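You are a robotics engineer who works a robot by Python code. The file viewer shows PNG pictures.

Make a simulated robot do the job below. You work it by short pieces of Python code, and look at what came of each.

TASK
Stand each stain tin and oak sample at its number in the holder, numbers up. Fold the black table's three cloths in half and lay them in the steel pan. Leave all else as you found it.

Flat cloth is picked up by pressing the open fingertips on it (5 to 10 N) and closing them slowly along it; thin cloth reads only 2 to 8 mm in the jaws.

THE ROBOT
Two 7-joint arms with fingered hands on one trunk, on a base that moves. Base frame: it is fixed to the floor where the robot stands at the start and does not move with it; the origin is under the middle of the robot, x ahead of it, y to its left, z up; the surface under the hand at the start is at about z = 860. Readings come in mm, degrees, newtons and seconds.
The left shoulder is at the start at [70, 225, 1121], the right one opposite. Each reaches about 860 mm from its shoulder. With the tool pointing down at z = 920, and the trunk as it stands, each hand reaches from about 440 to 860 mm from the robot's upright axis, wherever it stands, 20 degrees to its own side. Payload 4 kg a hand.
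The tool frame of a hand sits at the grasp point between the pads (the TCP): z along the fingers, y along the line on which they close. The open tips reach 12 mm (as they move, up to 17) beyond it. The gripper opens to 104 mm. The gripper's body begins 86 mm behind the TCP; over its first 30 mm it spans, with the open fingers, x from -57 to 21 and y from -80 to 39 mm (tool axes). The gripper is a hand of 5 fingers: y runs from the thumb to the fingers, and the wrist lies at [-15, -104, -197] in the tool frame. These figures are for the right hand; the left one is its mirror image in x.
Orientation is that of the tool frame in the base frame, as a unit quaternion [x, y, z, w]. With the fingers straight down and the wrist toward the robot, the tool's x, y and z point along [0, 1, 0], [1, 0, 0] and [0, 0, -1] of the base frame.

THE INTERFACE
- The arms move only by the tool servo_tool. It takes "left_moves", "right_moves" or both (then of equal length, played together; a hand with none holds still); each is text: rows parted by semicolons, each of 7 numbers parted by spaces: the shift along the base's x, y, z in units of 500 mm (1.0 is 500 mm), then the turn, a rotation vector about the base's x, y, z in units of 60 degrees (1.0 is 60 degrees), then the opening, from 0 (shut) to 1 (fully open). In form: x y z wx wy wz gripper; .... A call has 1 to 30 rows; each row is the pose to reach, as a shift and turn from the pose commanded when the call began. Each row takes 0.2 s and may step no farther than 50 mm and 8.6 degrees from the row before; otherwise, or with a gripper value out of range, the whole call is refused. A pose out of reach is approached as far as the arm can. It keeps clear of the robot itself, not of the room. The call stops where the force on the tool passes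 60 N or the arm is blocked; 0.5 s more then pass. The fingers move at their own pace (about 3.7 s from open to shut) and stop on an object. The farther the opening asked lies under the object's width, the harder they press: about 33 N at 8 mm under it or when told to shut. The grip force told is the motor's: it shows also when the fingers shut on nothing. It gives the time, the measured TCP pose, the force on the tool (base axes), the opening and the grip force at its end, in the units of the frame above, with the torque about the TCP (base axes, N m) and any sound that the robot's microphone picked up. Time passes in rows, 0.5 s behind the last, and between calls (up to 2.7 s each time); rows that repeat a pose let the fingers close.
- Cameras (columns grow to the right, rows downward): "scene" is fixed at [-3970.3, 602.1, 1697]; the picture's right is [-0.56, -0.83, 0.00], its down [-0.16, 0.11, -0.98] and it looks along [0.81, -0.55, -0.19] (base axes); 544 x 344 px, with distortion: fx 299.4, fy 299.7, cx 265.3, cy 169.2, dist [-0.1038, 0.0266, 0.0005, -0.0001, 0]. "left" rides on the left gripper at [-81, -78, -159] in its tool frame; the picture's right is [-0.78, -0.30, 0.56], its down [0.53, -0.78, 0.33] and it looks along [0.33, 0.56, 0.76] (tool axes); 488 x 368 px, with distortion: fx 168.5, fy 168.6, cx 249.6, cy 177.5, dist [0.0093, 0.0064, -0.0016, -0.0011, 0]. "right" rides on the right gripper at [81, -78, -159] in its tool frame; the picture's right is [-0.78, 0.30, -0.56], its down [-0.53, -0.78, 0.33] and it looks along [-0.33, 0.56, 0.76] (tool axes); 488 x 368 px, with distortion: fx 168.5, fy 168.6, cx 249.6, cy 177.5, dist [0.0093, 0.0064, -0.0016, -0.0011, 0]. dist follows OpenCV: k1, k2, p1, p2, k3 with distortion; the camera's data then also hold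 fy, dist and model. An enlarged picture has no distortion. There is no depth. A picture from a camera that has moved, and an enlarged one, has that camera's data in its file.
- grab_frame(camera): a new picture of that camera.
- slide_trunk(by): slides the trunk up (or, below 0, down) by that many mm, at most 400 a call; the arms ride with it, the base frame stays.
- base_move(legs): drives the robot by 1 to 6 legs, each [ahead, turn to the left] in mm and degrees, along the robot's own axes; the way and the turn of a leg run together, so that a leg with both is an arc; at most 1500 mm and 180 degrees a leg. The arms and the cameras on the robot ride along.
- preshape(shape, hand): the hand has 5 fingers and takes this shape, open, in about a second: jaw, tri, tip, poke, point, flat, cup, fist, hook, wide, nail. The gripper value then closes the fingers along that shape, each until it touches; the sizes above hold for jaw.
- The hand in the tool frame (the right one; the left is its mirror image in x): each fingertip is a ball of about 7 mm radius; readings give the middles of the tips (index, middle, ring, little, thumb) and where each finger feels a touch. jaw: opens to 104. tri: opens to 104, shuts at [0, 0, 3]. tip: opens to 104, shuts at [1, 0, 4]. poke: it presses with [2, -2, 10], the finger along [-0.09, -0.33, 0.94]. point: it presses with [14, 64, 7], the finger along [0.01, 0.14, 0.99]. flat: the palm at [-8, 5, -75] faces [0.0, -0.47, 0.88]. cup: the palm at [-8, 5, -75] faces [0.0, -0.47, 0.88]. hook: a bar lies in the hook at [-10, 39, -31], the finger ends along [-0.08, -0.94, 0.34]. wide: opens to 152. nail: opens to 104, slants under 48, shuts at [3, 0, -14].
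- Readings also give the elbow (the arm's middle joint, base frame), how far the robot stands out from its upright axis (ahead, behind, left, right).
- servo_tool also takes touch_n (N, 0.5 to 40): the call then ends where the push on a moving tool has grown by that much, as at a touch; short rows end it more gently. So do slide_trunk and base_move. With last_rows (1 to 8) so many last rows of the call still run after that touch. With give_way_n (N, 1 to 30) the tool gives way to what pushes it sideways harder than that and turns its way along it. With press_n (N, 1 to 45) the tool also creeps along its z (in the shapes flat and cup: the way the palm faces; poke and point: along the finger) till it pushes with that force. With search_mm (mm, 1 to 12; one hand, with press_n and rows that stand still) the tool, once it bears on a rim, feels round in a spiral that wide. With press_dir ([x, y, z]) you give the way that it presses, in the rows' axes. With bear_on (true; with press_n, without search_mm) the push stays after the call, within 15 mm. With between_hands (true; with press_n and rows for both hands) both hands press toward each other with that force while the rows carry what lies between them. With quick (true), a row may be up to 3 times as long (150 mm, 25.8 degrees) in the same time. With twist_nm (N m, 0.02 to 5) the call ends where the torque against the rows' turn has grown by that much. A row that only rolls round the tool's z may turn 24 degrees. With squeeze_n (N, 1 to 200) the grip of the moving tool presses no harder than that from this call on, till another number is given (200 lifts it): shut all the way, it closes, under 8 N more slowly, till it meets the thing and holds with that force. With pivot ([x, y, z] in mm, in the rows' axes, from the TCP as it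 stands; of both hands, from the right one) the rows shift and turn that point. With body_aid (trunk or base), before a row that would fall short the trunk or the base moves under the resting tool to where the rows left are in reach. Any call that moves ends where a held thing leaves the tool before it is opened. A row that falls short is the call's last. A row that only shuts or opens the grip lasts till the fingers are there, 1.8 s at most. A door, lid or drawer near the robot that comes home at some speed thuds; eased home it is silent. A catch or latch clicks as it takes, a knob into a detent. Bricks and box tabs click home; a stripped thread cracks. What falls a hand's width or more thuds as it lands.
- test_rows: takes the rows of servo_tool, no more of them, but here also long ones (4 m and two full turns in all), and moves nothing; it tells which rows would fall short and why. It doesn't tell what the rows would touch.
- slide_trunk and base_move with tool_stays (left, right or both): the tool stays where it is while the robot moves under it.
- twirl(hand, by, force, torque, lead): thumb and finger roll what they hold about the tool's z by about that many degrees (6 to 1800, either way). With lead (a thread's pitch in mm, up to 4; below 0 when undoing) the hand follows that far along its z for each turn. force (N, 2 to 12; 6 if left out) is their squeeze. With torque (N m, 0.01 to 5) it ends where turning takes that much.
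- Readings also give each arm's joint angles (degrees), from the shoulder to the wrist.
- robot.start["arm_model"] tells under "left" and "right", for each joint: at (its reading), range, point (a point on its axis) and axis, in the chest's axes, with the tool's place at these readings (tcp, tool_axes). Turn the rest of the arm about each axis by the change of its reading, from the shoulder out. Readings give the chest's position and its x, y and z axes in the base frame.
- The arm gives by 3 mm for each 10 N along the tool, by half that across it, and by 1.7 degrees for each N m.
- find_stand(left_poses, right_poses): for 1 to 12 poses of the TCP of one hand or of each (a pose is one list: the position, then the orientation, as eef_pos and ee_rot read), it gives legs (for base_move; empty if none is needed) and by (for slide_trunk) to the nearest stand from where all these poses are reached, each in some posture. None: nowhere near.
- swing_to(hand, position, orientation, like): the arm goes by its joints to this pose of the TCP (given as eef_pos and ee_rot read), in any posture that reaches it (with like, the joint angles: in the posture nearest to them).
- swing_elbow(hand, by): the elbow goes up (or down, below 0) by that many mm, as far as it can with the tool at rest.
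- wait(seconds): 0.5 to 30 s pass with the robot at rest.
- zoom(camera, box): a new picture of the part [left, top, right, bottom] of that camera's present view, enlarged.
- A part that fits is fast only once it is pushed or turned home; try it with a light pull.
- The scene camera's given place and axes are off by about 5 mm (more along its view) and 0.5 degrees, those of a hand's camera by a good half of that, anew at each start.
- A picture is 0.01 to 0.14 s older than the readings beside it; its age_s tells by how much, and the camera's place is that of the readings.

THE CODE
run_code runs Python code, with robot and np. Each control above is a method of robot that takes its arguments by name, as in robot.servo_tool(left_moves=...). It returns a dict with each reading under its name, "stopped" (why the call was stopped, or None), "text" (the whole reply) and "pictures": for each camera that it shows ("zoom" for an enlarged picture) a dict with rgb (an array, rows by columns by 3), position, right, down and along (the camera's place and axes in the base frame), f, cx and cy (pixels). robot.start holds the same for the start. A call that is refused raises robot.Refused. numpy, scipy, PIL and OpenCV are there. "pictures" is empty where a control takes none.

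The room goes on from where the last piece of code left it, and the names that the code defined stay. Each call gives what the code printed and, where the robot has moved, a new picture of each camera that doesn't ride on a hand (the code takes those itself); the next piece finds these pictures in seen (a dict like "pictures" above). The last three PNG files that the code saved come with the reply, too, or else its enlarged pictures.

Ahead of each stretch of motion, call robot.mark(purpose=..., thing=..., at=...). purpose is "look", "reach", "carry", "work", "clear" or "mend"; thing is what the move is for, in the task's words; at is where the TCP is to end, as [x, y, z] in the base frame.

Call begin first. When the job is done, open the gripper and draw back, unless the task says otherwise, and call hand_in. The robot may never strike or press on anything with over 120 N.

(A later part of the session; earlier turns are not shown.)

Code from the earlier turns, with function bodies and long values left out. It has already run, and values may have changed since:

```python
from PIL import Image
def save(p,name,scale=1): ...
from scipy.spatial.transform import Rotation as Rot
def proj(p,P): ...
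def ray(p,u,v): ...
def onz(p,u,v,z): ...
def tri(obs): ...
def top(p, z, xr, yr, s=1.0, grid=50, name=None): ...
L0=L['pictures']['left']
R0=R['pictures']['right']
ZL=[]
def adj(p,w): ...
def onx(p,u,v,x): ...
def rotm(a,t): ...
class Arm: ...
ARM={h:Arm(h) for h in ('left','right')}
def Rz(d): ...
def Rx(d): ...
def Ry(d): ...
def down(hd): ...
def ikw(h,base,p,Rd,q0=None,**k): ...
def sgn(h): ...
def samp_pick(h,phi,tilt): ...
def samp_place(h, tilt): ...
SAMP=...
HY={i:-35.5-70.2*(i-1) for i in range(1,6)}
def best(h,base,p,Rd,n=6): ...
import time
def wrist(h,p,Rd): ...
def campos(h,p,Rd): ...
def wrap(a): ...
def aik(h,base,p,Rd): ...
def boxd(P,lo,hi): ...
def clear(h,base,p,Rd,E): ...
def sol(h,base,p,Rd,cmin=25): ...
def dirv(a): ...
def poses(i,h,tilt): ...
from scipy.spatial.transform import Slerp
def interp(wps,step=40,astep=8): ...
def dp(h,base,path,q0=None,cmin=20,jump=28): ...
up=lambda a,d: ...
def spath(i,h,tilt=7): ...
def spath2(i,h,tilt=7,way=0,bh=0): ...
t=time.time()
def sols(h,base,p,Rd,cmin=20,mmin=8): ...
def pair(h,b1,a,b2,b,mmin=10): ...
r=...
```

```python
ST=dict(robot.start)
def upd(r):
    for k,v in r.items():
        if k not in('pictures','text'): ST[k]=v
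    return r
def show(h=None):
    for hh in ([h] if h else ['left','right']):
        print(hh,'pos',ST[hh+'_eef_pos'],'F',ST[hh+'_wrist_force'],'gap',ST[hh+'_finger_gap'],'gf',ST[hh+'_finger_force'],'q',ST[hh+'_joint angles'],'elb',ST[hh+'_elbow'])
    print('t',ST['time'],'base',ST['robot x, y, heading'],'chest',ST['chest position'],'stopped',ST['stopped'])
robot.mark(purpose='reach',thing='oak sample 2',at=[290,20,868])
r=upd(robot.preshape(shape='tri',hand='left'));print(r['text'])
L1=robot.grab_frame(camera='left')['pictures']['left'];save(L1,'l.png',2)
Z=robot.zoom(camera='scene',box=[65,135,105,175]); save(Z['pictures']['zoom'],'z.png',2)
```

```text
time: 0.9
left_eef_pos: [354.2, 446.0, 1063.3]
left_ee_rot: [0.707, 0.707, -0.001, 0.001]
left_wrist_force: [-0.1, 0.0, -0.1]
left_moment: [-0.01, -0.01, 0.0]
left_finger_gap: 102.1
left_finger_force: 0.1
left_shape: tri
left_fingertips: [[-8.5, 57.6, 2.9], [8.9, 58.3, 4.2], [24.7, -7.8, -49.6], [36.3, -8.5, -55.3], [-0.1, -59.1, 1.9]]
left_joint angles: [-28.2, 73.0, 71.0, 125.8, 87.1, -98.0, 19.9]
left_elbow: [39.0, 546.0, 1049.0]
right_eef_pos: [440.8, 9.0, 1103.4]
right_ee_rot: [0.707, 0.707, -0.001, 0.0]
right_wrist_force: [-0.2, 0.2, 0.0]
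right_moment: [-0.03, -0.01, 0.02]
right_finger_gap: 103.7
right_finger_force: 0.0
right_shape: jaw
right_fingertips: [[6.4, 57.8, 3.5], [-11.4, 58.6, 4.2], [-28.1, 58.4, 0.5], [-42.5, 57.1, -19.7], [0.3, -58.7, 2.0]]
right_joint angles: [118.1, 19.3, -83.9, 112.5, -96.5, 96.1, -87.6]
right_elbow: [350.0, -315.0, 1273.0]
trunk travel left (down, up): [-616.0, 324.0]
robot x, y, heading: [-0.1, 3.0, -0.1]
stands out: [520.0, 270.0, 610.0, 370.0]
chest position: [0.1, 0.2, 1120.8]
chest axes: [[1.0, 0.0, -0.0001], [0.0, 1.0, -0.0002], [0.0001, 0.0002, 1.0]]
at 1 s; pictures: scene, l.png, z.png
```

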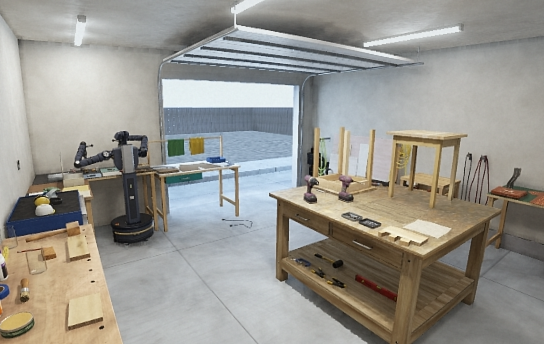

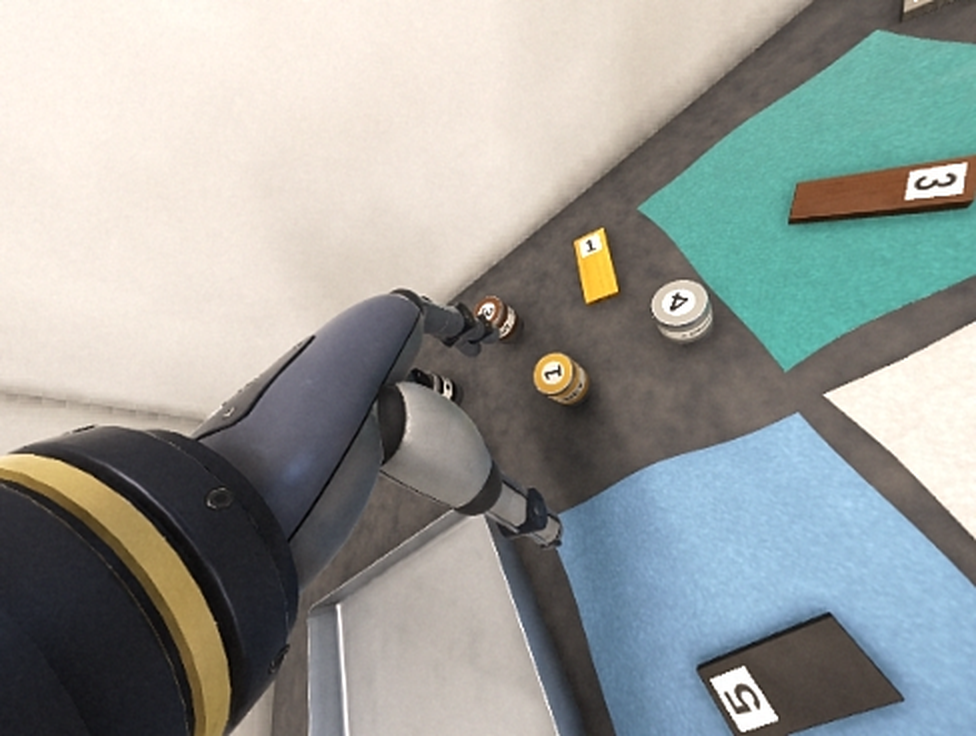

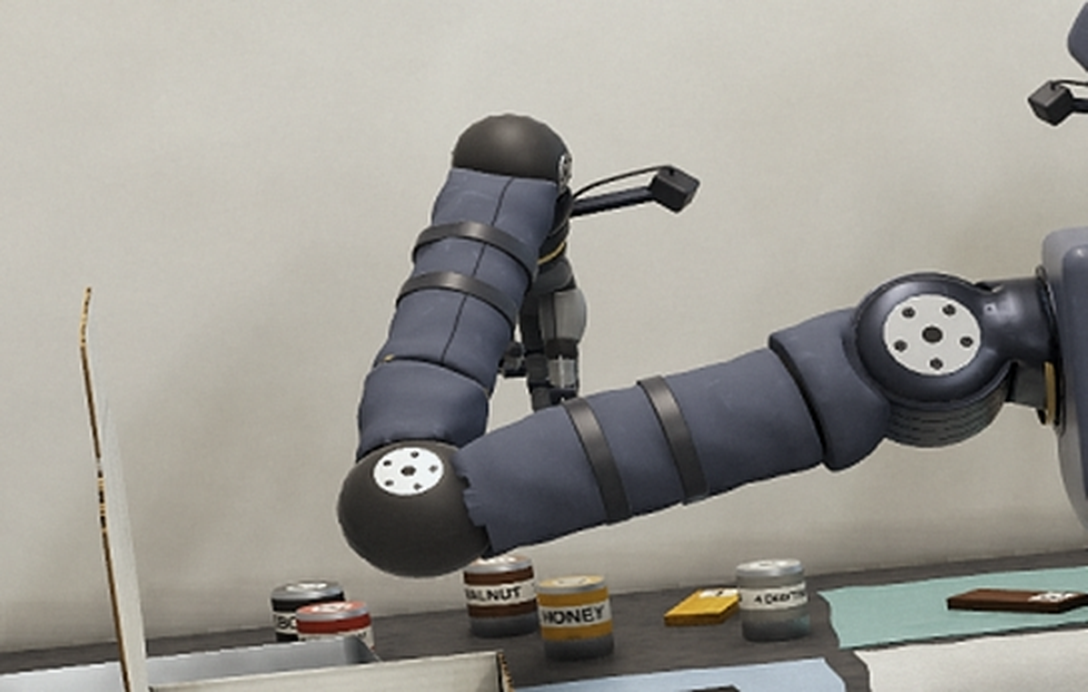

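```python
SAMP={1:(np.array([562,355.]),-17),2:(np.array([267,32.5]),-25),3:(np.array([448,148.]),-133),4:(np.array([572,-30.]),51),5:(np.array([180,410.]),97)}
TIN={1:np.array([439,448.]),2:np.array([420,602.]),3:np.array([563,491.]),4:np.array([433,315.]),5:np.array([525,619.])}
for bx in (-130,-170,-210):
  for bh in (-25,-35,-45):
    for bz in (1271,1321,1381):
        base=(bx,0,bh,bz);o=[]
        for i in (2,1):
            a,b=poses(i,'left',7)
            r=pair('left',base,up(a,40),base,up(b,20),mmin=5)
            o.append(None if r is None else (round(r[0]),round(r[3]),round(dp('left',base,spath(i,'left'))[0]),r[1].round().astype(int).tolist(),r[2].round().astype(int).tolist()))
        if o[0] and o[1]: print(base,o[0],'\n                   ',o[1])
```

```text
(-130, 0, -25, 1271) (200, 15, 2, [89, 28, -121, 114, -99, 99, -3], [23, -8, -37, 72, 103, 100, -8]) 
                    (82, 21, 19, [39, 21, 26, 61, 142, 92, -123], [14, -2, -30, 86, 100, 94, -13])
(-130, 0, -25, 1321) (201, 15, 2, [81, 27, -121, 109, -105, 97, -4], [24, -8, -39, 62, 106, 100, 2]) 
                    (84, 20, 20, [38, 21, 25, 54, 144, 86, -118], [14, -1, -33, 77, 102, 94, -4])
(-130, 0, -25, 1381) (84, 8, 4, [78, 21, -129, 100, -107, 88, -3], [62, -10, -138, 45, -140, 107, 51]) 
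                    (86, 21, 21, [39, 21, 26, 42, 141, 76, -111], [16, -2, -35, 63, 104, 93, 8])
(-130, 0, -35, 1271) (211, 16, -1, [90, 41, -124, 122, -100, 98, 3], [16, -3, -25, 82, 98, 99, -12]) 
                    (86, 22, 22, [32, 24, 43, 69, 140, 92, -130], [6, -1, -17, 95, 96, 91, -15])
(-130, 0, -35, 1321) (207, 18, 1, [82, 39, -124, 116, -106, 96, 2], [15, -4, -24, 73, 98, 97, -3]) 
                    (86, 22, 22, [29, 24, 42, 63, 142, 86, -124], [6, 1, -20, 86, 98, 92, -6])
(-130, 0, -35, 1381) (204, 19, 2, [69, 38, -118, 108, -115, 95, -1], [18, -4, -27, 59, 102, 96, 10]) 
                    (87, 23, 23, [29, 24, 43, 52, 140, 77, -118], [7, 0, -19, 73, 98, 90, 5])
(-130, 0, -45, 1271) (226, 8, -1, [75, 59, -110, 129, -108, 107, 4], [12, 8, -24, 92, 106, 107, -12]) 
                    (92, 23, 19, [25, 28, 59, 74, 139, 90, -136], [-1, 0, -6, 103, 96, 89, -16])
(-130, 0, -45, 1321) (219, 18, -1, [77, 54, -121, 123, -111, 97, 6], [9, 0, -15, 83, 98, 97, -5]) 
                    (93, 22, 23, [22, 28, 58, 68, 142, 84, -130], [-2, 0, -6, 94, 95, 88, -7])
(-130, 0, -45, 1381) (211, 19, 1, [62, 52, -113, 114, -119, 96, 3], [10, -1, -14, 70, 98, 95, 7]) 
                    (92, 25, 22, [23, 26, 62, 58, 138, 74, -125], [0, 2, -9, 82, 98, 90, 5])
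(-170, 0, -25, 1271) (80, 5, 4, [96, 26, -129, 108, -96, 91, -10], [82, -5, -140, 65, -130, 110, 52]) 
                    (83, 21, 22, [49, 24, 24, 44, 140, 86, -118], [19, -2, -28, 80, 103, 91, -11])
(-170, 0, -25, 1321) (80, 7, 6, [89, 24, -129, 103, -101, 89, -9], [72, -6, -138, 54, -137, 108, 49]) 
                    (83, 22, 13, [49, 25, 22, 33, 141, 78, -112], [19, -1, -31, 71, 105, 91, -2])
(-170, 0, -35, 1271) (210, 18, 2, [92, 42, -125, 117, -101, 97, -5], [21, -2, -23, 77, 101, 96, -10]) 
                    (82, 24, 24, [40, 29, 40, 55, 138, 87, -126], [12, 3, -18, 90, 102, 91, -14])
(-170, 0, -35, 1321) (206, 20, 4, [84, 41, -125, 111, -106, 94, -5], [20, -3, -22, 67, 101, 94, -1]) 
                    (82, 24, 24, [38, 29, 39, 47, 140, 81, -120], [11, 2, -18, 81, 101, 89, -5])
(-170, 0, -35, 1381) (80, 8, 5, [81, 34, -132, 103, -107, 84, -4], [65, 4, -136, 51, -138, 107, 55]) 
                    (85, 26, -1, [40, 31, 38, 31, 138, 70, -111], [13, 3, -21, 67, 103, 89, 7])
(-170, 0, -45, 1271) (226, 6, -1, [72, 62, -103, 124, -111, 109, -5], [18, 15, -28, 87, 115, 109, -8]) 
                    (86, 25, 25, [31, 34, 56, 60, 137, 85, -132], [4, 2, -3, 98, 99, 87, -16])
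(-170, 0, -45, 1321) (218, 13, 1, [69, 59, -109, 118, -115, 102, -5], [15, 9, -22, 78, 110, 102, -2]) 
                    (87, 25, 25, [28, 34, 56, 54, 139, 80, -125], [3, 2, -3, 89, 98, 86, -7])
(-170, 0, -45, 1381) (79, 6, 4, [84, 44, -140, 110, -108, 78, 3], [69, 14, -141, 64, -129, 108, 66]) 
                    (89, 25, 23, [28, 35, 56, 41, 138, 71, -118], [4, 2, -4, 77, 97, 84, 5])
(-210, 0, -35, 1271) (77, 6, 5, [100, 39, -136, 111, -97, 88, -12], [84, 9, -141, 70, -130, 109, 54]) 
                    (84, 27, 19, [51, 35, 34, 33, 137, 80, -118], [17, 5, -16, 83, 105, 88, -12])
(-210, 0, -35, 1321) (77, 8, 6, [89, 40, -130, 105, -104, 89, -12], [74, 8, -137, 59, -137, 107, 52]) 
                    (113, 12, -1, [54, 40, 15, 14, 150, 70, -107], [19, 10, -26, 74, 113, 93, -1])
(-210, 0, -45, 1271) (224, 9, 1, [75, 64, -105, 118, -111, 106, -13], [22, 17, -27, 81, 119, 105, -7]) 
                    (87, 25, 27, [38, 42, 48, 43, 139, 81, -124], [8, 8, -4, 92, 104, 87, -14])
(-210, 0, -45, 1321) (79, 6, 3, [92, 53, -136, 113, -106, 86, -7], [77, 21, -140, 71, -132, 109, 61]) 
                    (90, 26, 10, [38, 42, 49, 32, 138, 73, -118], [8, 5, -2, 83, 101, 83, -6])
at 1 s; pictures: none, as the robot has not moved
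```

```python
def fam(h,base,pose,f):
    Q,E,m=sols(h,base,*pose,mmin=0)
    if not len(Q): return -1,None
    k=f(Q)
    if not k.any(): return -1,None
    i=np.where(k,m,-1).argmax();return m[i],Q[i]
eu=lambda Q:(Q[:,2]<-30)&(Q[:,5]>0)&(Q[:,4]<0)
t=time.time()
for i in (2,3,4,5):
    out=[]
    for bx in (-100,-150,-200,-250,-300):
      for bh in (-15,0,15,30,45):
        for bz in (1071,1121,1171,1221,1271):
            base=(bx,0,bh,bz);a,b=poses(i,'right',7)
            if fam('right',base,a,eu)[0]<5 or fam('right',base,b,eu)[0]<5: continue
            for nm,pa in [('d',spath(i,'right')),('v',spath2(i,'right'))]:
                v=dp('right',base,pa)[0]
                if v>0: out.append((round(v),bx,bh,bz,nm))
    print(i,sorted(out)[::-1][:30])
print(time.time()-t)
```

```text
2 [(11, -250, 15, 1221, 'd'), (10, -250, 15, 1171, 'd'), (9, -200, 0, 1221, 'v'), (9, -200, 0, 1221, 'd'), (9, -250, 15, 1271, 'd'), (9, -250, 15, 1171, 'v'), (9, -300, 15, 1271, 'd'), (8, -150, 0, 1171, 'v'), (8, -150, 0, 1171, 'd'), (8, -150, 0, 1121, 'v'), (8, -150, 0, 1121, 'd'), (8, -150, 0, 1071, 'v'), (8, -150, 0, 1071, 'd'), (8, -200, 0, 1171, 'v'), (8, -200, 0, 1171, 'd'), (8, -300, 30, 1171, 'd'), (8, -300, 15, 1221, 'v'), (8, -300, 15, 1221, 'd'), (7, -100, 0, 1071, 'v'), (7, -100, 0, 1071, 'd'), (7, -150, 0, 1271, 'v'), (7, -150, 0, 1271, 'd'), (7, -150, 0, 1221, 'v'), (7, -150, 0, 1221, 'd'), (7, -200, 15, 1271, 'd'), (7, -200, 15, 1221, 'd'), (7, -200, 15, 1071, 'v'), (7, -200, 15, 1071, 'd'), (7, -200, 0, 1271, 'v'), (7, -200, 0, 1271, 'd')]
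3 [(6, -200, 15, 1221, 'd'), (6, -200, 15, 1171, 'd'), (6, -200, 15, 1121, 'd'), (5, -100, 0, 1071, 'd'), (5, -200, 15, 1221, 'v'), (4, -200, 15, 1071, 'd'), (3, -200, 15, 1171, 'v'), (1, -150, 0, 1121, 'v'), (1, -200, 15, 1121, 'v')]
4 [(20, -300, 45, 1121, 'v'), (19, -250, 45, 1121, 'v'), (19, -250, 45, 1121, 'd'), (19, -300, 45, 1121, 'd'), (18, -250, 45, 1071, 'd'), (17, -250, 45, 1071, 'v'), (11, -200, 45, 1121, 'd'), (9, -200, 45, 1121, 'v'), (8, -200, 45, 1071, 'd'), (7, -200, 45, 1071, 'v'), (1, -150, 45, 1121, 'd')]
5 [(8, -300, 45, 1171, 'v'), (4, -300, 45, 1121, 'v'), (3, -300, 45, 1071, 'v'), (3, -300, 45, 1071, 'd'), (2, -250, 45, 1171, 'v'), (2, -250, 45, 1121, 'v'), (2, -250, 45, 1071, 'v')]
4.240828275680542
at 1 s; pictures: none, as the robot has not moved
```

```python
t=time.time();TAB={}
for bx in (-150,-200,-250,-300):
  for bh in (0,15,30,45):
    for bz in (1121,1221,1321,1401):
        base=(bx,0,bh,bz);o=[]
        for i in (2,3,4,5):
            a,b=poses(i,'right',7)
            r=pair('right',base,up(a,25),base,up(b,20),mmin=8);TAB[base,i]=r
            o.append('   -    ' if r is None else f'{r[0]:4.0f}/{r[3]:2.0f} ')
        print(base,*o)
print(time.time()-t)
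```

```text
(-150, 0, 0, 1121)   69/ 8     -        -        -    
(-150, 0, 0, 1221)  172/13     -        -        -    
(-150, 0, 0, 1321)   63/ 8     -        -        -    
(-150, 0, 0, 1401)    -        -        -        -    
(-150, 0, 15, 1121)    -        -      144/ 8     -    
(-150, 0, 15, 1221)  181/14   150/21   124/14     -    
(-150, 0, 15, 1321)  162/24   121/ 9     -        -    
(-150, 0, 15, 1401)  153/25     -        -        -    
(-150, 0, 30, 1121)    -        -      152/10     -    
(-150, 0, 30, 1221)  201/12   145/23   101/22     -    
(-150, 0, 30, 1321)  180/24   112/ 9    87/23     -    
(-150, 0, 30, 1401)  167/25    92/16    90/26     -    
(-150, 0, 45, 1121)    -        -        -      262/ 8 
(-150, 0, 45, 1221)  221/ 8   151/18    91/13   227/11 
(-150, 0, 45, 1321)  198/16   108/10    83/25   206/ 8 
(-150, 0, 45, 1401)   91/ 8    83/18    75/13     -    
(-200, 0, 0, 1121)   77/ 8     -        -        -    
(-200, 0, 0, 1221)   69/ 9     -        -        -    
(-200, 0, 0, 1321)    -        -        -        -    
(-200, 0, 0, 1401)    -        -        -        -    
(-200, 0, 15, 1121)    -      198/ 8     -        -    
(-200, 0, 15, 1221)  175/19   165/22     -        -    
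(-200, 0, 15, 1321)  161/22     -        -        -    
(-200, 0, 15, 1401)  155/23     -        -        -    
(-200, 0, 30, 1121)    -      230/ 9   141/13     -    
(-200, 0, 30, 1221)  198/19   146/25   100/25     -    
(-200, 0, 30, 1321)  177/24   109/11    98/24     -    
(-200, 0, 30, 1401)   62/ 9     -        -        -    
(-200, 0, 45, 1121)   74/ 9   114/14    95/14   238/16 
(-200, 0, 45, 1221)  228/10   113/10    84/17   210/ 8 
(-200, 0, 45, 1321)  199/18   101/13    77/16   184/ 9 
(-200, 0, 45, 1401)   62/ 9    81/20    77/17     -    
(-250, 0, 0, 1121)    -        -        -        -    
(-250, 0, 0, 1221)    -        -        -        -    
(-250, 0, 0, 1321)    -        -        -        -    
(-250, 0, 0, 1401)    -        -        -        -    
(-250, 0, 15, 1121)   74/10     -        -        -    
(-250, 0, 15, 1221)   66/11     -        -        -    
(-250, 0, 15, 1321)   69/ 8     -        -        -    
(-250, 0, 15, 1401)    -        -        -        -    
(-250, 0, 30, 1121)    -      196/12   135/11     -    
(-250, 0, 30, 1221)  195/18   125/ 9     -        -    
(-250, 0, 30, 1321)   64/ 9     -        -        -    
(-250, 0, 30, 1401)   64/ 9     -        -        -    
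(-250, 0, 45, 1121)   65/13   118/16    82/23   217/20 
(-250, 0, 45, 1221)  228/ 9   112/14    82/20   164/ 9 
(-250, 0, 45, 1321)   85/ 9    97/16    84/20   168/ 9 
(-250, 0, 45, 1401)   64/ 9   114/12     -        -    
(-300, 0, 0, 1121)    -        -        -        -    
(-300, 0, 0, 1221)    -        -        -        -    
(-300, 0, 0, 1321)    -        -        -        -    
(-300, 0, 0, 1401)    -        -        -        -    
(-300, 0, 15, 1121)    -        -        -        -    
(-300, 0, 15, 1221)   78/11     -        -        -    
(-300, 0, 15, 1321)    -        -        -        -    
(-300, 0, 15, 1401)    -        -        -        -    
(-300, 0, 30, 1121)   75/ 9     -        -        -    
(-300, 0, 30, 1221)   68/ 9     -        -        -    
(-300, 0, 30, 1321)   66/ 9     -        -        -    
(-300, 0, 30, 1401)   64/12     -        -        -    
(-300, 0, 45, 1121)   71/11   124/16   103/22   203/23 
(-300, 0, 45, 1221)   81/12   109/15     -      151/11 
(-300, 0, 45, 1321)   75/ 8     -        -      159/ 9 
(-300, 0, 45, 1401)   65/ 9     -        -        -    
0.4239308834075928
at 1 s; pictures: none, as the robot has not moved
```

```python
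def fkw(h,base,q):
    bx,by,bh,bz=base;B=Rz(bh);o=np.array([bx,by,bz]);x,Rm,ps,_=ARM[h].fk(q)
    return B@x+o,B@Rm,ps@B.T+o
def jpath(h,base,qa,qb,n=8,pr=True):
    out=[]
    for f in np.linspace(0,1,n+1):
        q=qa+(qb-qa)*f;x,Rm,ps=fkw(h,base,q)
        tip=x+Rm@np.array([-81*sgn(h),0,0]);cam=campos(h,x,Rm)
        c=clear(h,base,x,Rm,ps[3][None])[0]
        out.append((x,Rm))
        if pr: print(q.round(),'tcp',x.round(),'end',tip.round(),'cam',cam.round(),'W',wrist(h,x,Rm).round(),'E',ps[3].round(),round(c))
    return out
base=(-250,0,45,1121)
for i in (2,3,4,5):
    r=TAB[base,i];print(i);jpath('right',base,r[1],r[2],6)
```

```text
2
[-51. 133.  27.  99. -54.  93.   4.] tcp [296.  19. 893.] end [223.  53. 903.] cam [ 420.   47. 1041.] W [ 349.  110. 1090.] E [ 260. -140. 1253.] 170
[-51. 133.  22. 102. -68.  94.  14.] tcp [337. -34. 885.] end [264.  -3. 870.] cam [ 421.   27. 1050.] W [ 340.   94. 1068.] E [ 260. -142. 1253.] 153
[-50. 133.  18. 105. -82.  96.  23.] tcp [377. -76. 892.] end [310. -51. 855.] cam [ 414.   14. 1060.] W [ 330.   77. 1047.] E [ 260. -144. 1253.] 132
[-50. 133.  13. 108. -96.  97.  33.] tcp [ 414. -104.  908.] end [357. -89. 853.] cam [ 401.    4. 1070.] W [ 319.   59. 1028.] E [ 259. -146. 1253.] 113
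[ -49.  133.    9.  111. -111.   99.   43.] tcp [ 445. -117.  930.] end [ 402. -111.  861.] cam [ 381.   -4. 1075.] W [ 307.   40. 1011.] E [ 259. -149. 1254.] 96
[ -49.  133.    4.  114. -125.  100.   52.] tcp [ 467. -117.  953.] end [ 441. -116.  877.] cam [ 357.  -14. 1077.] W [295.  19. 997.] E [ 259. -151. 1254.] 82
[ -49.  133.   -0.  118. -139.  102.   62.] tcp [ 478. -106.  975.] end [ 468. -106.  895.] cam [ 330.  -28. 1075.] W [281.  -1. 984.] E [ 258. -154. 1254.] 69
3
[109.   6. 130.  65.  76.  93.  26.] tcp [426. 124. 893.] end [481. 183. 903.] cam [ 415.   -2. 1041.] W [ 496.   46. 1091.] E [ 214.   78. 1215.] 116
[108.   4. 130.  74.  72.  70.  11.] tcp [467.  61. 838.] end [514. 125. 853.] cam [412. -37. 997.] W [ 471.   27. 1059.] E [ 207.   88. 1211.] 113
[107.   2. 130.  84.  68.  47.  -3.] tcp [495. -20. 817.] end [529.  54. 822.] cam [408. -81. 980.] W [ 441.    6. 1032.] E [ 201.   98. 1207.] 110
[107.  -0. 131.  93.  64.  25. -18.] tcp [508. -97. 830.] end [527. -20. 813.] cam [ 400. -119.  991.] W [ 406.  -14. 1011.] E [ 194.  108. 1203.] 96
[106.  -3. 131. 102.  61.   2. -32.] tcp [ 509. -153.  870.] end [514. -87. 823.] cam [ 386. -137. 1020.] W [367. -35. 996.] E [ 186.  117. 1198.] 81
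[105.  -5. 131. 111.  57. -21. -47.] tcp [ 498. -180.  923.] end [ 493. -141.  852.] cam [ 363. -128. 1053.] W [325. -54. 987.] E [ 179.  126. 1194.] 72
[104.  -7. 131. 121.  53. -44. -62.] tcp [ 478. -176.  975.] end [ 468. -176.  895.] cam [ 330.  -98. 1075.] W [281. -72. 984.] E [ 171.  134. 1189.] 69
4
[ 103.    6.  123.   55.   24.   47. -131.] tcp [592.  -5. 893.] end [542. -68. 903.] cam [ 594.  121. 1041.] W [ 517.   67. 1091.] E [ 220.   83. 1182.] 120
[ 102.    5.  123.   66.   26.   31. -117.] tcp [603. -45. 871.] end [540. -96. 861.] cam [ 593.   65. 1031.] W [ 497.   25. 1055.] E [ 218.   87. 1177.] 119
[ 101.    4.  123.   77.   29.   16. -102.] tcp [603. -91. 864.] end [ 537. -128.  834.] cam [ 572.    6. 1030.] W [ 468.  -16. 1026.] E [ 216.   92. 1172.] 111
[100.   3. 123.  88.  31.   0. -88.] tcp [ 590. -140.  872.] end [ 530. -163.  823.] cam [ 532.  -51. 1035.] W [ 430.  -55. 1003.] E [ 213.   97. 1166.] 88
[ 99.   2. 123.  99.  33. -15. -73.] tcp [ 564. -185.  895.] end [ 517. -197.  830.] cam [ 475. -100. 1046.] W [385. -90. 989.] E [ 210.  101. 1161.] 74
[ 98.   1. 123. 110.  36. -30. -59.] tcp [ 526. -223.  931.] end [ 497. -227.  855.] cam [ 406. -140. 1059.] W [ 335. -119.  982.] E [ 207.  105. 1156.] 67
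[ 97.   0. 123. 121.  38. -46. -44.] tcp [ 478. -246.  975.] end [ 468. -246.  895.] cam [ 330. -168. 1075.] W [ 281. -142.  984.] E [ 204.  109. 1150.] 69
5
[  97.   -3. -107.   65. -110.   93.  -75.] tcp [176. 442. 893.] end [186. 362. 903.] cam [  87.  531. 1041.] W [  71.  438. 1091.] E [ 163.  148. 1154.] 95
[  92.   16. -107.   74.  -93.   64.  -88.] tcp [181. 423. 838.] end [200. 346. 821.] cam [ 175.  466. 1028.] W [ 195.  365. 1053.] E [ 238.   66. 1129.] 129
[  88.   35. -106.   83.  -75.   34. -101.] tcp [215. 406. 859.] end [217. 343. 808.] cam [ 275.  363. 1040.] W [ 287.  260. 1013.] E [ 281.  -36. 1106.] 98
[  84.   55. -106.   92.  -58.    4. -114.] tcp [325. 349. 914.] end [303. 319. 842.] cam [ 367.  215. 1048.] W [339. 137. 981.] E [ 286. -148. 1093.] 66
[  79.   74. -106.  100.  -40.  -26. -126.] tcp [468. 199. 951.] end [444. 203. 874.] cam [ 408.   41. 1048.] W [353.   8. 963.] E [ 254. -255. 1096.] 48
[  75.   93. -105.  109.  -23.  -56. -139.] tcp [545. -48. 962.] end [534. -35. 883.] cam [ 388. -119. 1054.] W [ 331. -112.  964.] E [ 191. -345. 1116.] 49
[  71.  113. -105.  118.   -5.  -86. -152.] tcp [ 478. -316.  975.] end [ 468. -316.  894.] cam [ 330. -238. 1075.] W [ 281. -212.  984.] E [ 105. -405. 1153.] 69
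at 1 s; pictures: none, as the robot has not moved
```

```python
def carry(h,a,b,via=None,n=16,zmin=905):
    # a: pick pose, b: seated pose; returns poses from a to above the slot
    p0=np.array(a[0],float)+[0,0,25];p1=np.array(b[0],float)+[0,0,45]
    Rs=[a[1]]+([via] if via is not None else [])+[b[1]]
    ang=np.r_[0,np.cumsum([Rot.from_matrix(y@x.T).magnitude() for x,y in zip(Rs[:-1],Rs[1:])])]
    sl=Slerp(ang/ang[-1],Rot.from_matrix(np.array(Rs)));out=[a]
    for s in np.linspace(0,1,n+1):
        p=p0+(p1-p0)*s;Rm=sl(s).as_matrix()
        end=(Rm@np.array([-83*sgn(h),0,8]))[2]
        p[2]=max(p[2],min(zmin+12*s,p0[2]+s*200)-end)
        out.append((p,Rm))
    return out+[(np.array(b[0],float)+[0,0,20],b[1]),b]
def vias(i,h):
    return [('d',None)]+[(str(hd),down(hd*sgn(h))@Ry(-sgn(h)*7)) for hd in ((90,30) if i==3 else ())]
t=time.time();RES={}
for by in (0,120):
 for bx in (-150,-200,-250,-300):
  for bh in (0,15,30,45):
    for bz in (1121,1221,1321):
        base=(bx,by,bh,bz);o=[]
        for i in (2,3,4,5):
            a,b=poses(i,'right',7);bestv=(-1,'')
            if sol('right',base,*a) is not None and sol('right',base,*b) is not None:
                for nm,v in vias(i,'right'):
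                    r=dp('right',base,carry('right',a,b,v),jump=32)
                    if r[0]>bestv[0]: bestv=(r[0],nm);RES[base,i]=r[2]
            o.append('   -   ' if bestv[0]<0 else f'{bestv[0]:3.0f}{bestv[1]:3s} ')
        if sum('-' not in x for x in o)>=2: print(base,*o)
print(time.time()-t)
```

```text
(-150, 0, 0, 1121)   8d      590      -       -   
(-150, 0, 15, 1121)   1d      1d      2d       -   
(-150, 0, 15, 1221)   1d     1890    13d       -   
(-150, 0, 15, 1321)   4d     2790      -       -   
(-150, 0, 30, 1221)    -      390     7d       -   
(-150, 0, 30, 1321)    -     3790    23d       -   
(-150, 0, 45, 1121)   4d      3d      2d       -   
(-150, 0, 45, 1221)    -      890     9d       -   
(-150, 0, 45, 1321)    -     2390    20d      3d   
(-200, 0, 15, 1121)   6d      790      -       -   
(-200, 0, 15, 1221)   7d     1190      -       -   
(-200, 0, 30, 1121)    -      190     0d       -   
(-200, 0, 30, 1221)    -     2590     9d       -   
(-200, 0, 30, 1321)   4d     3690      -       -   
(-200, 0, 45, 1121)   8d     12d     11d       -   
(-200, 0, 45, 1221)    -     1290    13d       -   
(-200, 0, 45, 1321)   1d     3090    21d     10d   
(-250, 0, 30, 1121)   4d      6d      4d       -   
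(-250, 0, 30, 1221)   6d     2890      -       -   
(-250, 0, 45, 1121)  11d     1430    16d       -   
(-250, 0, 45, 1221)   2d     2590    17d       -   
(-250, 0, 45, 1321)   6d     3790    15d     12d   
(-300, 0, 45, 1121)   9d     1790    20d      4d   
(-300, 0, 45, 1221)   7d     2990      -     12d   
(-300, 0, 45, 1321)   7d       -       -     13d   
(-150, 120, 0, 1121)   7d     12d      2d       -   
(-150, 120, 0, 1221)   3d     2890    10d       -   
(-150, 120, 15, 1121)   1d     1190     2d       -   
(-150, 120, 15, 1221)   2d     2690     9d       -   
(-150, 120, 15, 1321)   1d     4290    17d       -   
(-150, 120, 30, 1121)   4d      7d      7d       -   
(-150, 120, 30, 1221)    -     2090    13d       -   
(-150, 120, 30, 1321)   1d     3490    14d      6d   
(-150, 120, 45, 1121)    -      590     9d       -   
(-150, 120, 45, 1221)   1d     1690    17d       -   
(-150, 120, 45, 1321)   1d     2490    21d      6d   
(-200, 120, 15, 1121)   2d      9d      5d       -   
(-200, 120, 15, 1221)   1d     3090    11d       -   
(-200, 120, 15, 1321)   1d     1790      -       -   
(-200, 120, 30, 1121)  10d      890    12d       -   
(-200, 120, 30, 1221)   3d     2890    12d       -   
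(-200, 120, 30, 1321)    -     4390    16d     12d   
(-200, 120, 45, 1121)   5d     12d     18d       -   
(-200, 120, 45, 1221)   8d     2490    25d       -   
(-200, 120, 45, 1321)   3d     2990    26d     10d   
(-250, 120, 15, 1121)   4d     15d       -      1d   
(-250, 120, 15, 1221)   3d       -       -      0d   
(-250, 120, 30, 1121)   8d     1430    16d       -   
(-250, 120, 30, 1221)   1d     2990    16d      6d   
(-250, 120, 30, 1321)   2d     2390      -     16d   
(-250, 120, 45, 1121)  13d     14d     27d       -   
(-250, 120, 45, 1221)  12d     2590    31d       -   
(-250, 120, 45, 1321)   8d     3390    29d     14d   
(-300, 120, 15, 1121)   5d       -       -      2d   
(-300, 120, 15, 1221)   4d       -       -      1d   
(-300, 120, 30, 1121)   4d     1390      -      8d   
(-300, 120, 30, 1221)   5d       -       -     16d   
(-300, 120, 30, 1321)   7d       -       -     18d   
(-300, 120, 45, 1121)  15d     16d     35d       -   
(-300, 120, 45, 1221)  14d     2990    26d      7d   
(-300, 120, 45, 1321)  14d       -       -     19d   
12.614009857177734
at 1 s; pictures: none, as the robot has not moved
```

```python
t=time.time()
for by in (0,60):
 for bx in (-220,-260,-300):
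  for bh in (45,55,65):
    for bz in (1271,1321,1381):
        base=(bx,by,bh,bz);o=[];vs=[]
        for i in (2,3,4,5):
            a,b=poses(i,'right',7);bestv=(-1,'')
            if sol('right',base,*a) is not None and sol('right',base,*b) is not None:
                for nm,v in vias(i,'right')[:2]:
                    r=dp('right',base,carry('right',a,b,v),jump=32)
                    if r[0]>bestv[0]: bestv=(r[0],nm);RES[base,i]=r[2]
            vs.append(round(bestv[0]))
        if min(vs)>=4: print(base,vs)
for i in (2,3,4,5): print(i);print(RES[(-250,0,45,1321),i][::3].round())
```

```text
(-220, 0, 55, 1381) [8, 34, 21, 13]
(-220, 0, 65, 1321) [11, 22, 24, 12]
(-220, 0, 65, 1381) [11, 28, 24, 16]
(-260, 0, 55, 1271) [6, 30, 26, 11]
(-260, 0, 55, 1321) [7, 29, 25, 17]
(-260, 0, 65, 1271) [16, 25, 29, 7]
(-260, 0, 65, 1321) [14, 25, 28, 15]
(-260, 0, 65, 1381) [14, 33, 20, 18]
(-300, 0, 65, 1271) [19, 29, 30, 12]
(-220, 60, 45, 1381) [5, 39, 22, 18]
(-220, 60, 55, 1321) [7, 26, 25, 11]
(-220, 60, 55, 1381) [6, 33, 25, 15]
(-220, 60, 65, 1321) [18, 23, 27, 9]
(-220, 60, 65, 1381) [17, 27, 27, 18]
(-260, 60, 45, 1271) [4, 32, 25, 12]
(-260, 60, 45, 1321) [6, 36, 22, 17]
(-260, 60, 55, 1271) [13, 28, 30, 7]
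(-260, 60, 55, 1321) [11, 31, 30, 15]
(-260, 60, 65, 1271) [20, 27, 32, 4]
(-260, 60, 65, 1321) [22, 27, 31, 12]
(-260, 60, 65, 1381) [20, 32, 27, 19]
(-300, 60, 55, 1271) [18, 33, 25, 12]
(-300, 60, 65, 1271) [28, 32, 35, 9]
(-300, 60, 65, 1321) [26, 31, 17, 16]
2
[[  75.   50. -115.   80.  -81.   88.    7.  282. -127. 1256.]
 [  84.   55. -119.   92.  -89.   91.   17.  285. -152. 1291.]
 [  91.   57. -127.  101. -102.   92.   28.  285. -160. 1313.]
 [  90.   59. -128.  106. -119.   98.   38.  283. -174. 1310.]
 [  91.   59. -135.  107. -134.  101.   47.  283. -174. 1308.]
 [  83.   59. -135.  102. -151.  106.   54.  279. -181. 1284.]
 [  77.   53. -141.   91. -155.  105.   65.  281. -149. 1257.]]
3
[[  52.   43.  -60.   40.  -70.   75.   66.  255. -116. 1174.]
 [  36.   59.  -45.   68.  -77.   58.  101.  237. -220. 1180.]
 [  -3.   69.  -16.   86.  -66.   25.  120.  184. -317. 1198.]
 [ -28.   46.   16.   91.  -20.   11.   80.   65. -343. 1113.]
 [ -23.   19.   29.   94.   45.   12.   21.  -33. -266. 1030.]
 [ -21.   24.   16.   98.  107.   52.  -10.   -9. -272. 1035.]
 [ -10.   16.   20.   94.  115.   64.   -6.    2. -207. 1008.]]
4
[[  55.   24.   10.   17.  146.   64. -111.  237.  -24. 1164.]
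 [  35.   19.   23.   60.  147.   75. -117.  175.  -55. 1078.]
 [  21.   15.   30.   82.  147.   71. -108.  117.  -86. 1032.]
 [   8.   14.   33.   95.  147.   64.  -90.   66. -129. 1009.]
 [   1.    9.   38.  101.  140.   53.  -71.   18. -140.  997.]
 [   0.    1.   48.  101.  126.   39.  -50.  -17. -114.  991.]
 [   5.   -5.   59.   94.  101.   25.  -21.  -22.  -71.  993.]]
5
[[  61.  -11.  -88.   40.   29.  -83.   98.  100.  145. 1165.]
 [  35.    4.  -52.   82.  -17. -102.   90.  105.   25. 1057.]
 [   4.    5.  -25.  109.  -48.  -89.   86.    4.  -94.  994.]
 [ -14.    7.   -5.  121.  -55.  -72.  102.  -59. -178.  998.]
 [ -22.    3.   18.  120.  -56.  -54.  123.  -98. -202. 1009.]
 [ -18.    4.   39.  108.  -57.  -42.  145.  -76. -197. 1004.]
 [  -1.    2.   61.   91.  -68.  -23.  156.  -19. -128.  992.]]
at 1 s; pictures: none, as the robot has not moved
```

```python
def tinpath(i,h,hp,hq,tp=0):
    a=(np.r_[TIN[i],903],down(hp)@Rx(-tp));b=(np.array([411,HY[i],912.]),down(hq))
    return interp([a,up(a,80),up(b,85),b],step=50)
for bx,by in [(-190,190),(-220,130),(-230,180),(-200,120),(-260,150)]:
  for bz in (1271,1321,1381):
    s1=[]
    for bh in (-45,-60,-75):
        a,b=poses(1,'left',7);s1.append(round(dp('left',(bx,by,bh,bz),carry('left',a,b),jump=32)[0]))
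    print((bx,by,bz),'S1',s1)
    for bh in (50,65):
        base=(bx,by,bh,bz);vs=[]
        for i in (2,3,4,5):
            a,b=poses(i,'right',7);bestv=(-1,'')
            if sol('right',base,*a) is not None and sol('right',base,*b) is not None:
                for nm,v in vias(i,'right')[:2]:
                    r=dp('right',base,carry('right',a,b,v),jump=32)
                    if r[0]>bestv[0]: bestv=(r[0],nm);RES[base,i]=r[2]
            vs.append(round(bestv[0]))
        tv=[round(dp('right',base,tinpath(i,'right',45,-45),jump=32)[0]) for i in range(1,6)]
        print('      ',bh,vs,tv)
```

```text
(-190, 190, 1271) S1 [16, 21, 24]
       50 [11, 27, 32, -1] [12, 11, 21, 15, 16]
       65 [10, 21, 30, -1] [9, 8, 20, 14, 19]
(-190, 190, 1321) S1 [17, 21, 24]
       50 [16, 25, 31, 5] [16, 15, 24, 18, -1]
       65 [16, 24, 30, -1] [13, 12, 24, 17, 22]
(-190, 190, 1381) S1 [-1, 22, 26]
       50 [16, 30, 31, 16] [22, 21, 27, 24, -1]
       65 [21, 26, 30, 2] [19, 18, 30, 24, 28]
(-220, 130, 1271) S1 [21, 25, 29]
       50 [13, 25, 30, 1] [19, 18, -1, 19, -1]
       65 [13, 26, 31, -1] [15, 14, 23, 17, -1]
(-220, 130, 1321) S1 [20, 25, 29]
       50 [14, 29, 29, 9] [23, 17, -1, 22, -1]
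       65 [19, 26, 30, 5] [19, 18, 27, 21, -1]
(-220, 130, 1381) S1 [-1, -1, -1]
       50 [14, 34, 29, 18] [28, -1, -1, 28, -1]
       65 [21, 27, 30, 14] [24, 24, 10, 27, -1]
(-230, 180, 1271) S1 [19, 24, 28]
       50 [17, 30, 35, -1] [21, 19, 23, 22, -1]
       65 [16, 22, 35, -1] [17, 16, 28, 21, 26]
(-230, 180, 1321) S1 [-1, 24, 29]
       50 [20, 28, 34, 8] [24, 23, -1, 26, -1]
       65 [22, 26, 34, 4] [21, 19, 30, 25, 15]
(-230, 180, 1381) S1 [-1, -1, -1]
       50 [18, 35, 34, 19] [29, 25, -1, 31, -1]
       65 [24, 30, 33, 11] [26, 25, 30, 30, -1]
(-200, 120, 1271) S1 [21, 24, 27]
       50 [10, 22, 28, -1] [16, 14, 19, 15, -1]
       65 [9, 24, 28, -1] [11, 10, 19, 13, -1]
(-200, 120, 1321) S1 [21, 25, 27]
       50 [12, 25, 27, 8] [19, 18, -1, 18, -1]
       65 [15, 23, 28, 5] [15, 14, 22, 17, -1]
(-200, 120, 1381) S1 [-1, 26, 21]
       50 [11, 32, 26, 17] [25, -1, -1, 24, -1]
       65 [18, 25, 28, 11] [21, 20, 26, 23, -1]
(-260, 150, 1271) S1 [-1, 19, 16]
       50 [20, 29, 35, 4] [27, 25, -1, 26, -1]
       65 [21, 26, 36, -1] [22, 22, 32, 26, -1]
(-260, 150, 1321) S1 [-1, -1, -1]
       50 [19, 32, 35, 12] [30, -1, -1, 31, -1]
       65 [26, 31, 36, 8] [25, 24, 14, 29, -1]
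(-260, 150, 1381) S1 [-1, -1, -1]
       50 [18, 31, -1, 23] [36, -1, -1, 36, -1]
       65 [25, 32, 26, 17] [30, 31, -1, 35, -1]
at 1 s; pictures: none, as the robot has not moved
```

```python
for bz in (1341,1361):
    a,b=poses(1,'left',7);print([round(dp('left',(-190,186,bh,bz),carry('left',a,b),jump=32)[0]) for bh in (-50,-55)])
PICS={'L0':L0,'R0':R0,'ZL0':ZL[0],'ZR0':ZL[1],'ZL0b':ZL[2]}
def pose(h): return np.array(ST[h+'_eef_pos'],float),Rot.from_quat(ST[h+'_ee_rot']).as_matrix()
def cam(h,name=None):
    p=robot.grab_frame(camera=h)['pictures'][h];p['h']=h
    if name: PICS[name]=p
    return p
for k in PICS: PICS[k]['h']='left' if 'L' in k else 'right'
robot.mark(purpose='reach',thing='oak sample 1',at=[593,345,868])
r=upd(robot.slide_trunk(by=230));show()
r=upd(robot.base_move(legs=[[-75,-52],[-200,0]]));show();print(r['text'][-400:])
save(cam('left','L1'),'l.png',2);save(cam('right','R1'),'r.png',2)
```

```text
[19, 20]
[19, 20]
left pos [354.6, 446.2, 1293.1] F [0.2, 0.0, -0.2] gap 102.1 gf 0.1 q [-28.5, 73.2, 71.3, 125.7, 87.2, -97.9, 19.9] elb [39.0, 546.0, 1279.0]
right pos [441.2, 9.2, 1332.6] F [-2.3, 0.0, -0.4] gap 103.7 gf 0.0 q [118.2, 19.2, -84.0, 112.5, -96.4, 96.1, -87.6] elb [349.0, -315.0, 1502.0]
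t 4.3 base [-0.1, 3.0, -0.1] chest [0.5, 0.4, 1350.2] stopped None
left pos [379.0, 187.5, 1293.3] F [-0.4, 0.3, -0.6] gap 102.1 gf 0.0 q [-28.4, 73.1, 71.3, 125.7, 87.2, -98.0, 19.9] elb [263.0, 498.0, 1279.0]
right pos [87.5, -150.1, 1333.4] F [-1.6, -0.2, -1.2] gap 103.7 gf 0.0 q [118.2, 19.3, -83.9, 112.5, -96.4, 96.1, -87.6] elb [-225.0, -276.0, 1503.0]
t 8.9 base [-193.2, 195.7, -52.1] chest [-190.2, 192.2, 1350.2] stopped None
, 57.1, -19.7], [0.3, -58.7, 2.0]]
right_joint angles: [118.2, 19.3, -83.9, 112.5, -96.4, 96.1, -87.6]
right_elbow: [-225.0, -276.0, 1503.0]
trunk travel left (down, up): [-845.0, 95.0]
robot x, y, heading: [-193.2, 195.7, -52.1]
stands out: [520.0, 270.0, 610.0, 370.0]
chest position: [-190.2, 192.2, 1350.2]
chest axes: [[0.615, -0.7885, -0.0009], [0.7885, 0.615, -0.0003], [0.0007, -0.0005, 1.0]]
at 9 s; pictures: scene, l.png, r.png
```

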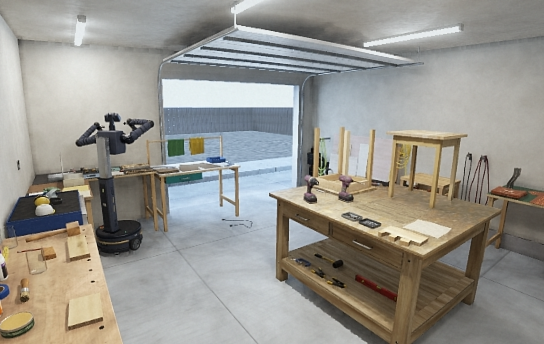

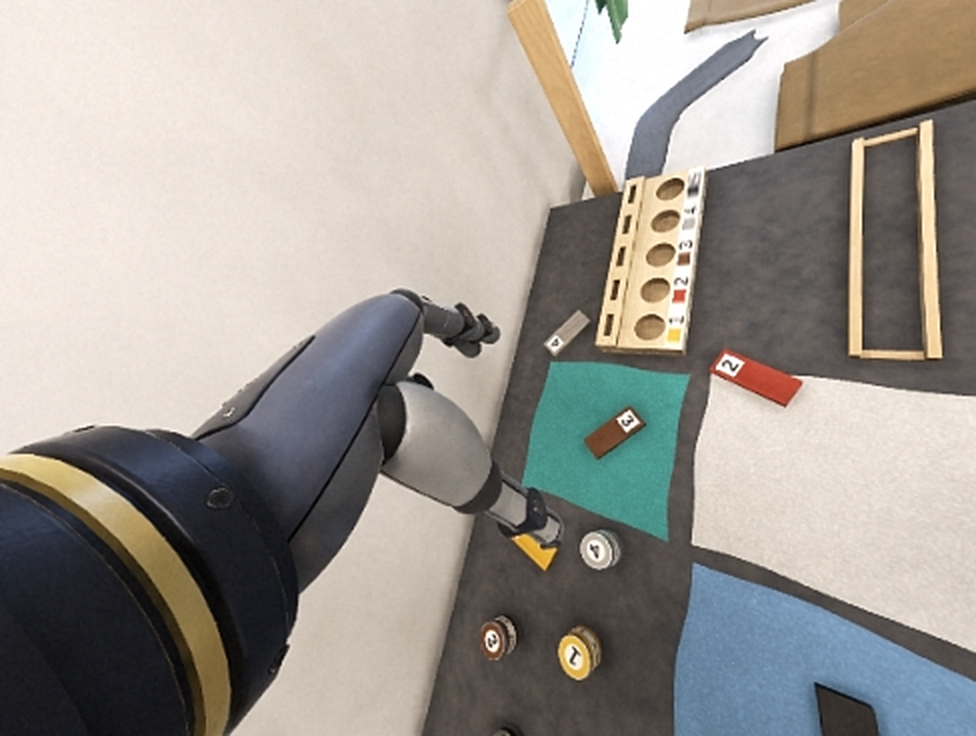

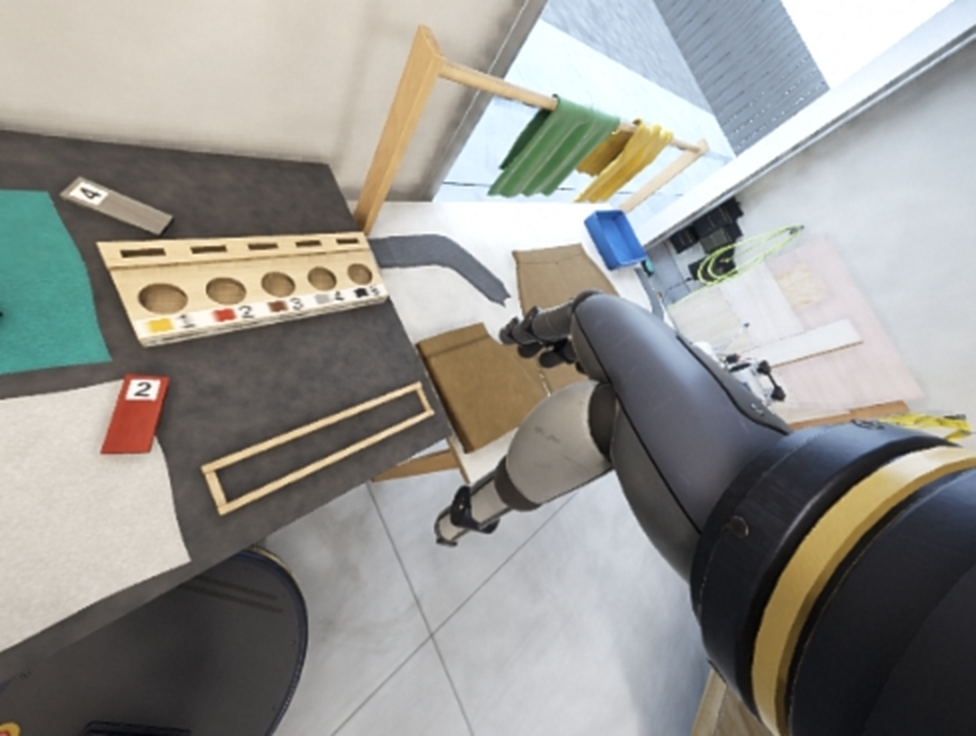

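```python
def zoomat(h,X,half=40,name=None,p=None):
    p=cam(h);u,v=proj(p,np.array(X,float))
    hw=half*488/368
    u=np.clip(u,hw,487-hw);v=np.clip(v,half,367-half)
    z=robot.zoom(camera=h,box=[int(u-hw),int(v-half),int(u+hw),int(v+half)])['pictures']['zoom'];z['h']=h
    if name: PICS[name]=z
    return z
z1=zoomat('left',[440,-170,895],56,'ZL1');z2=zoomat('right',[440,-120,895],62,'ZR1');z3=zoomat('left',[520,380,870],60,'ZL1b')
z4=zoomat('left',[400,50,870],75,'ZL1c');z5=zoomat('right',[420,30,870],80,'ZR1b')
ims=[top(p,900,(440,520),(-380,20),3,grid=20) for p in (PICS['ZR0'],z1,z2)]+[top(p,888.5,(350,450),(-380,20),3,grid=20) for p in (PICS['ZR0'],z1,z2)]
def vstack(ims,name):
    W=max(i.width for i in ims);H=sum(i.height for i in ims);o=Image.new('RGB',(W,H));y=0
    for i in ims:o.paste(i,(0,y));y+=i.height
    o.save(name)
def hstack(ims,name):
    W=sum(i.width for i in ims);H=max(i.height for i in ims);o=Image.new('RGB',(W,H));y=0
    for i in ims:o.paste(i,(y,0));y+=i.width
    o.save(name)
vstack(ims[:3],'a.png');vstack(ims[3:],'b.png');save(z3,'c.png',2)
```

```text
at 9 s; pictures: a.png, b.png, c.png
```

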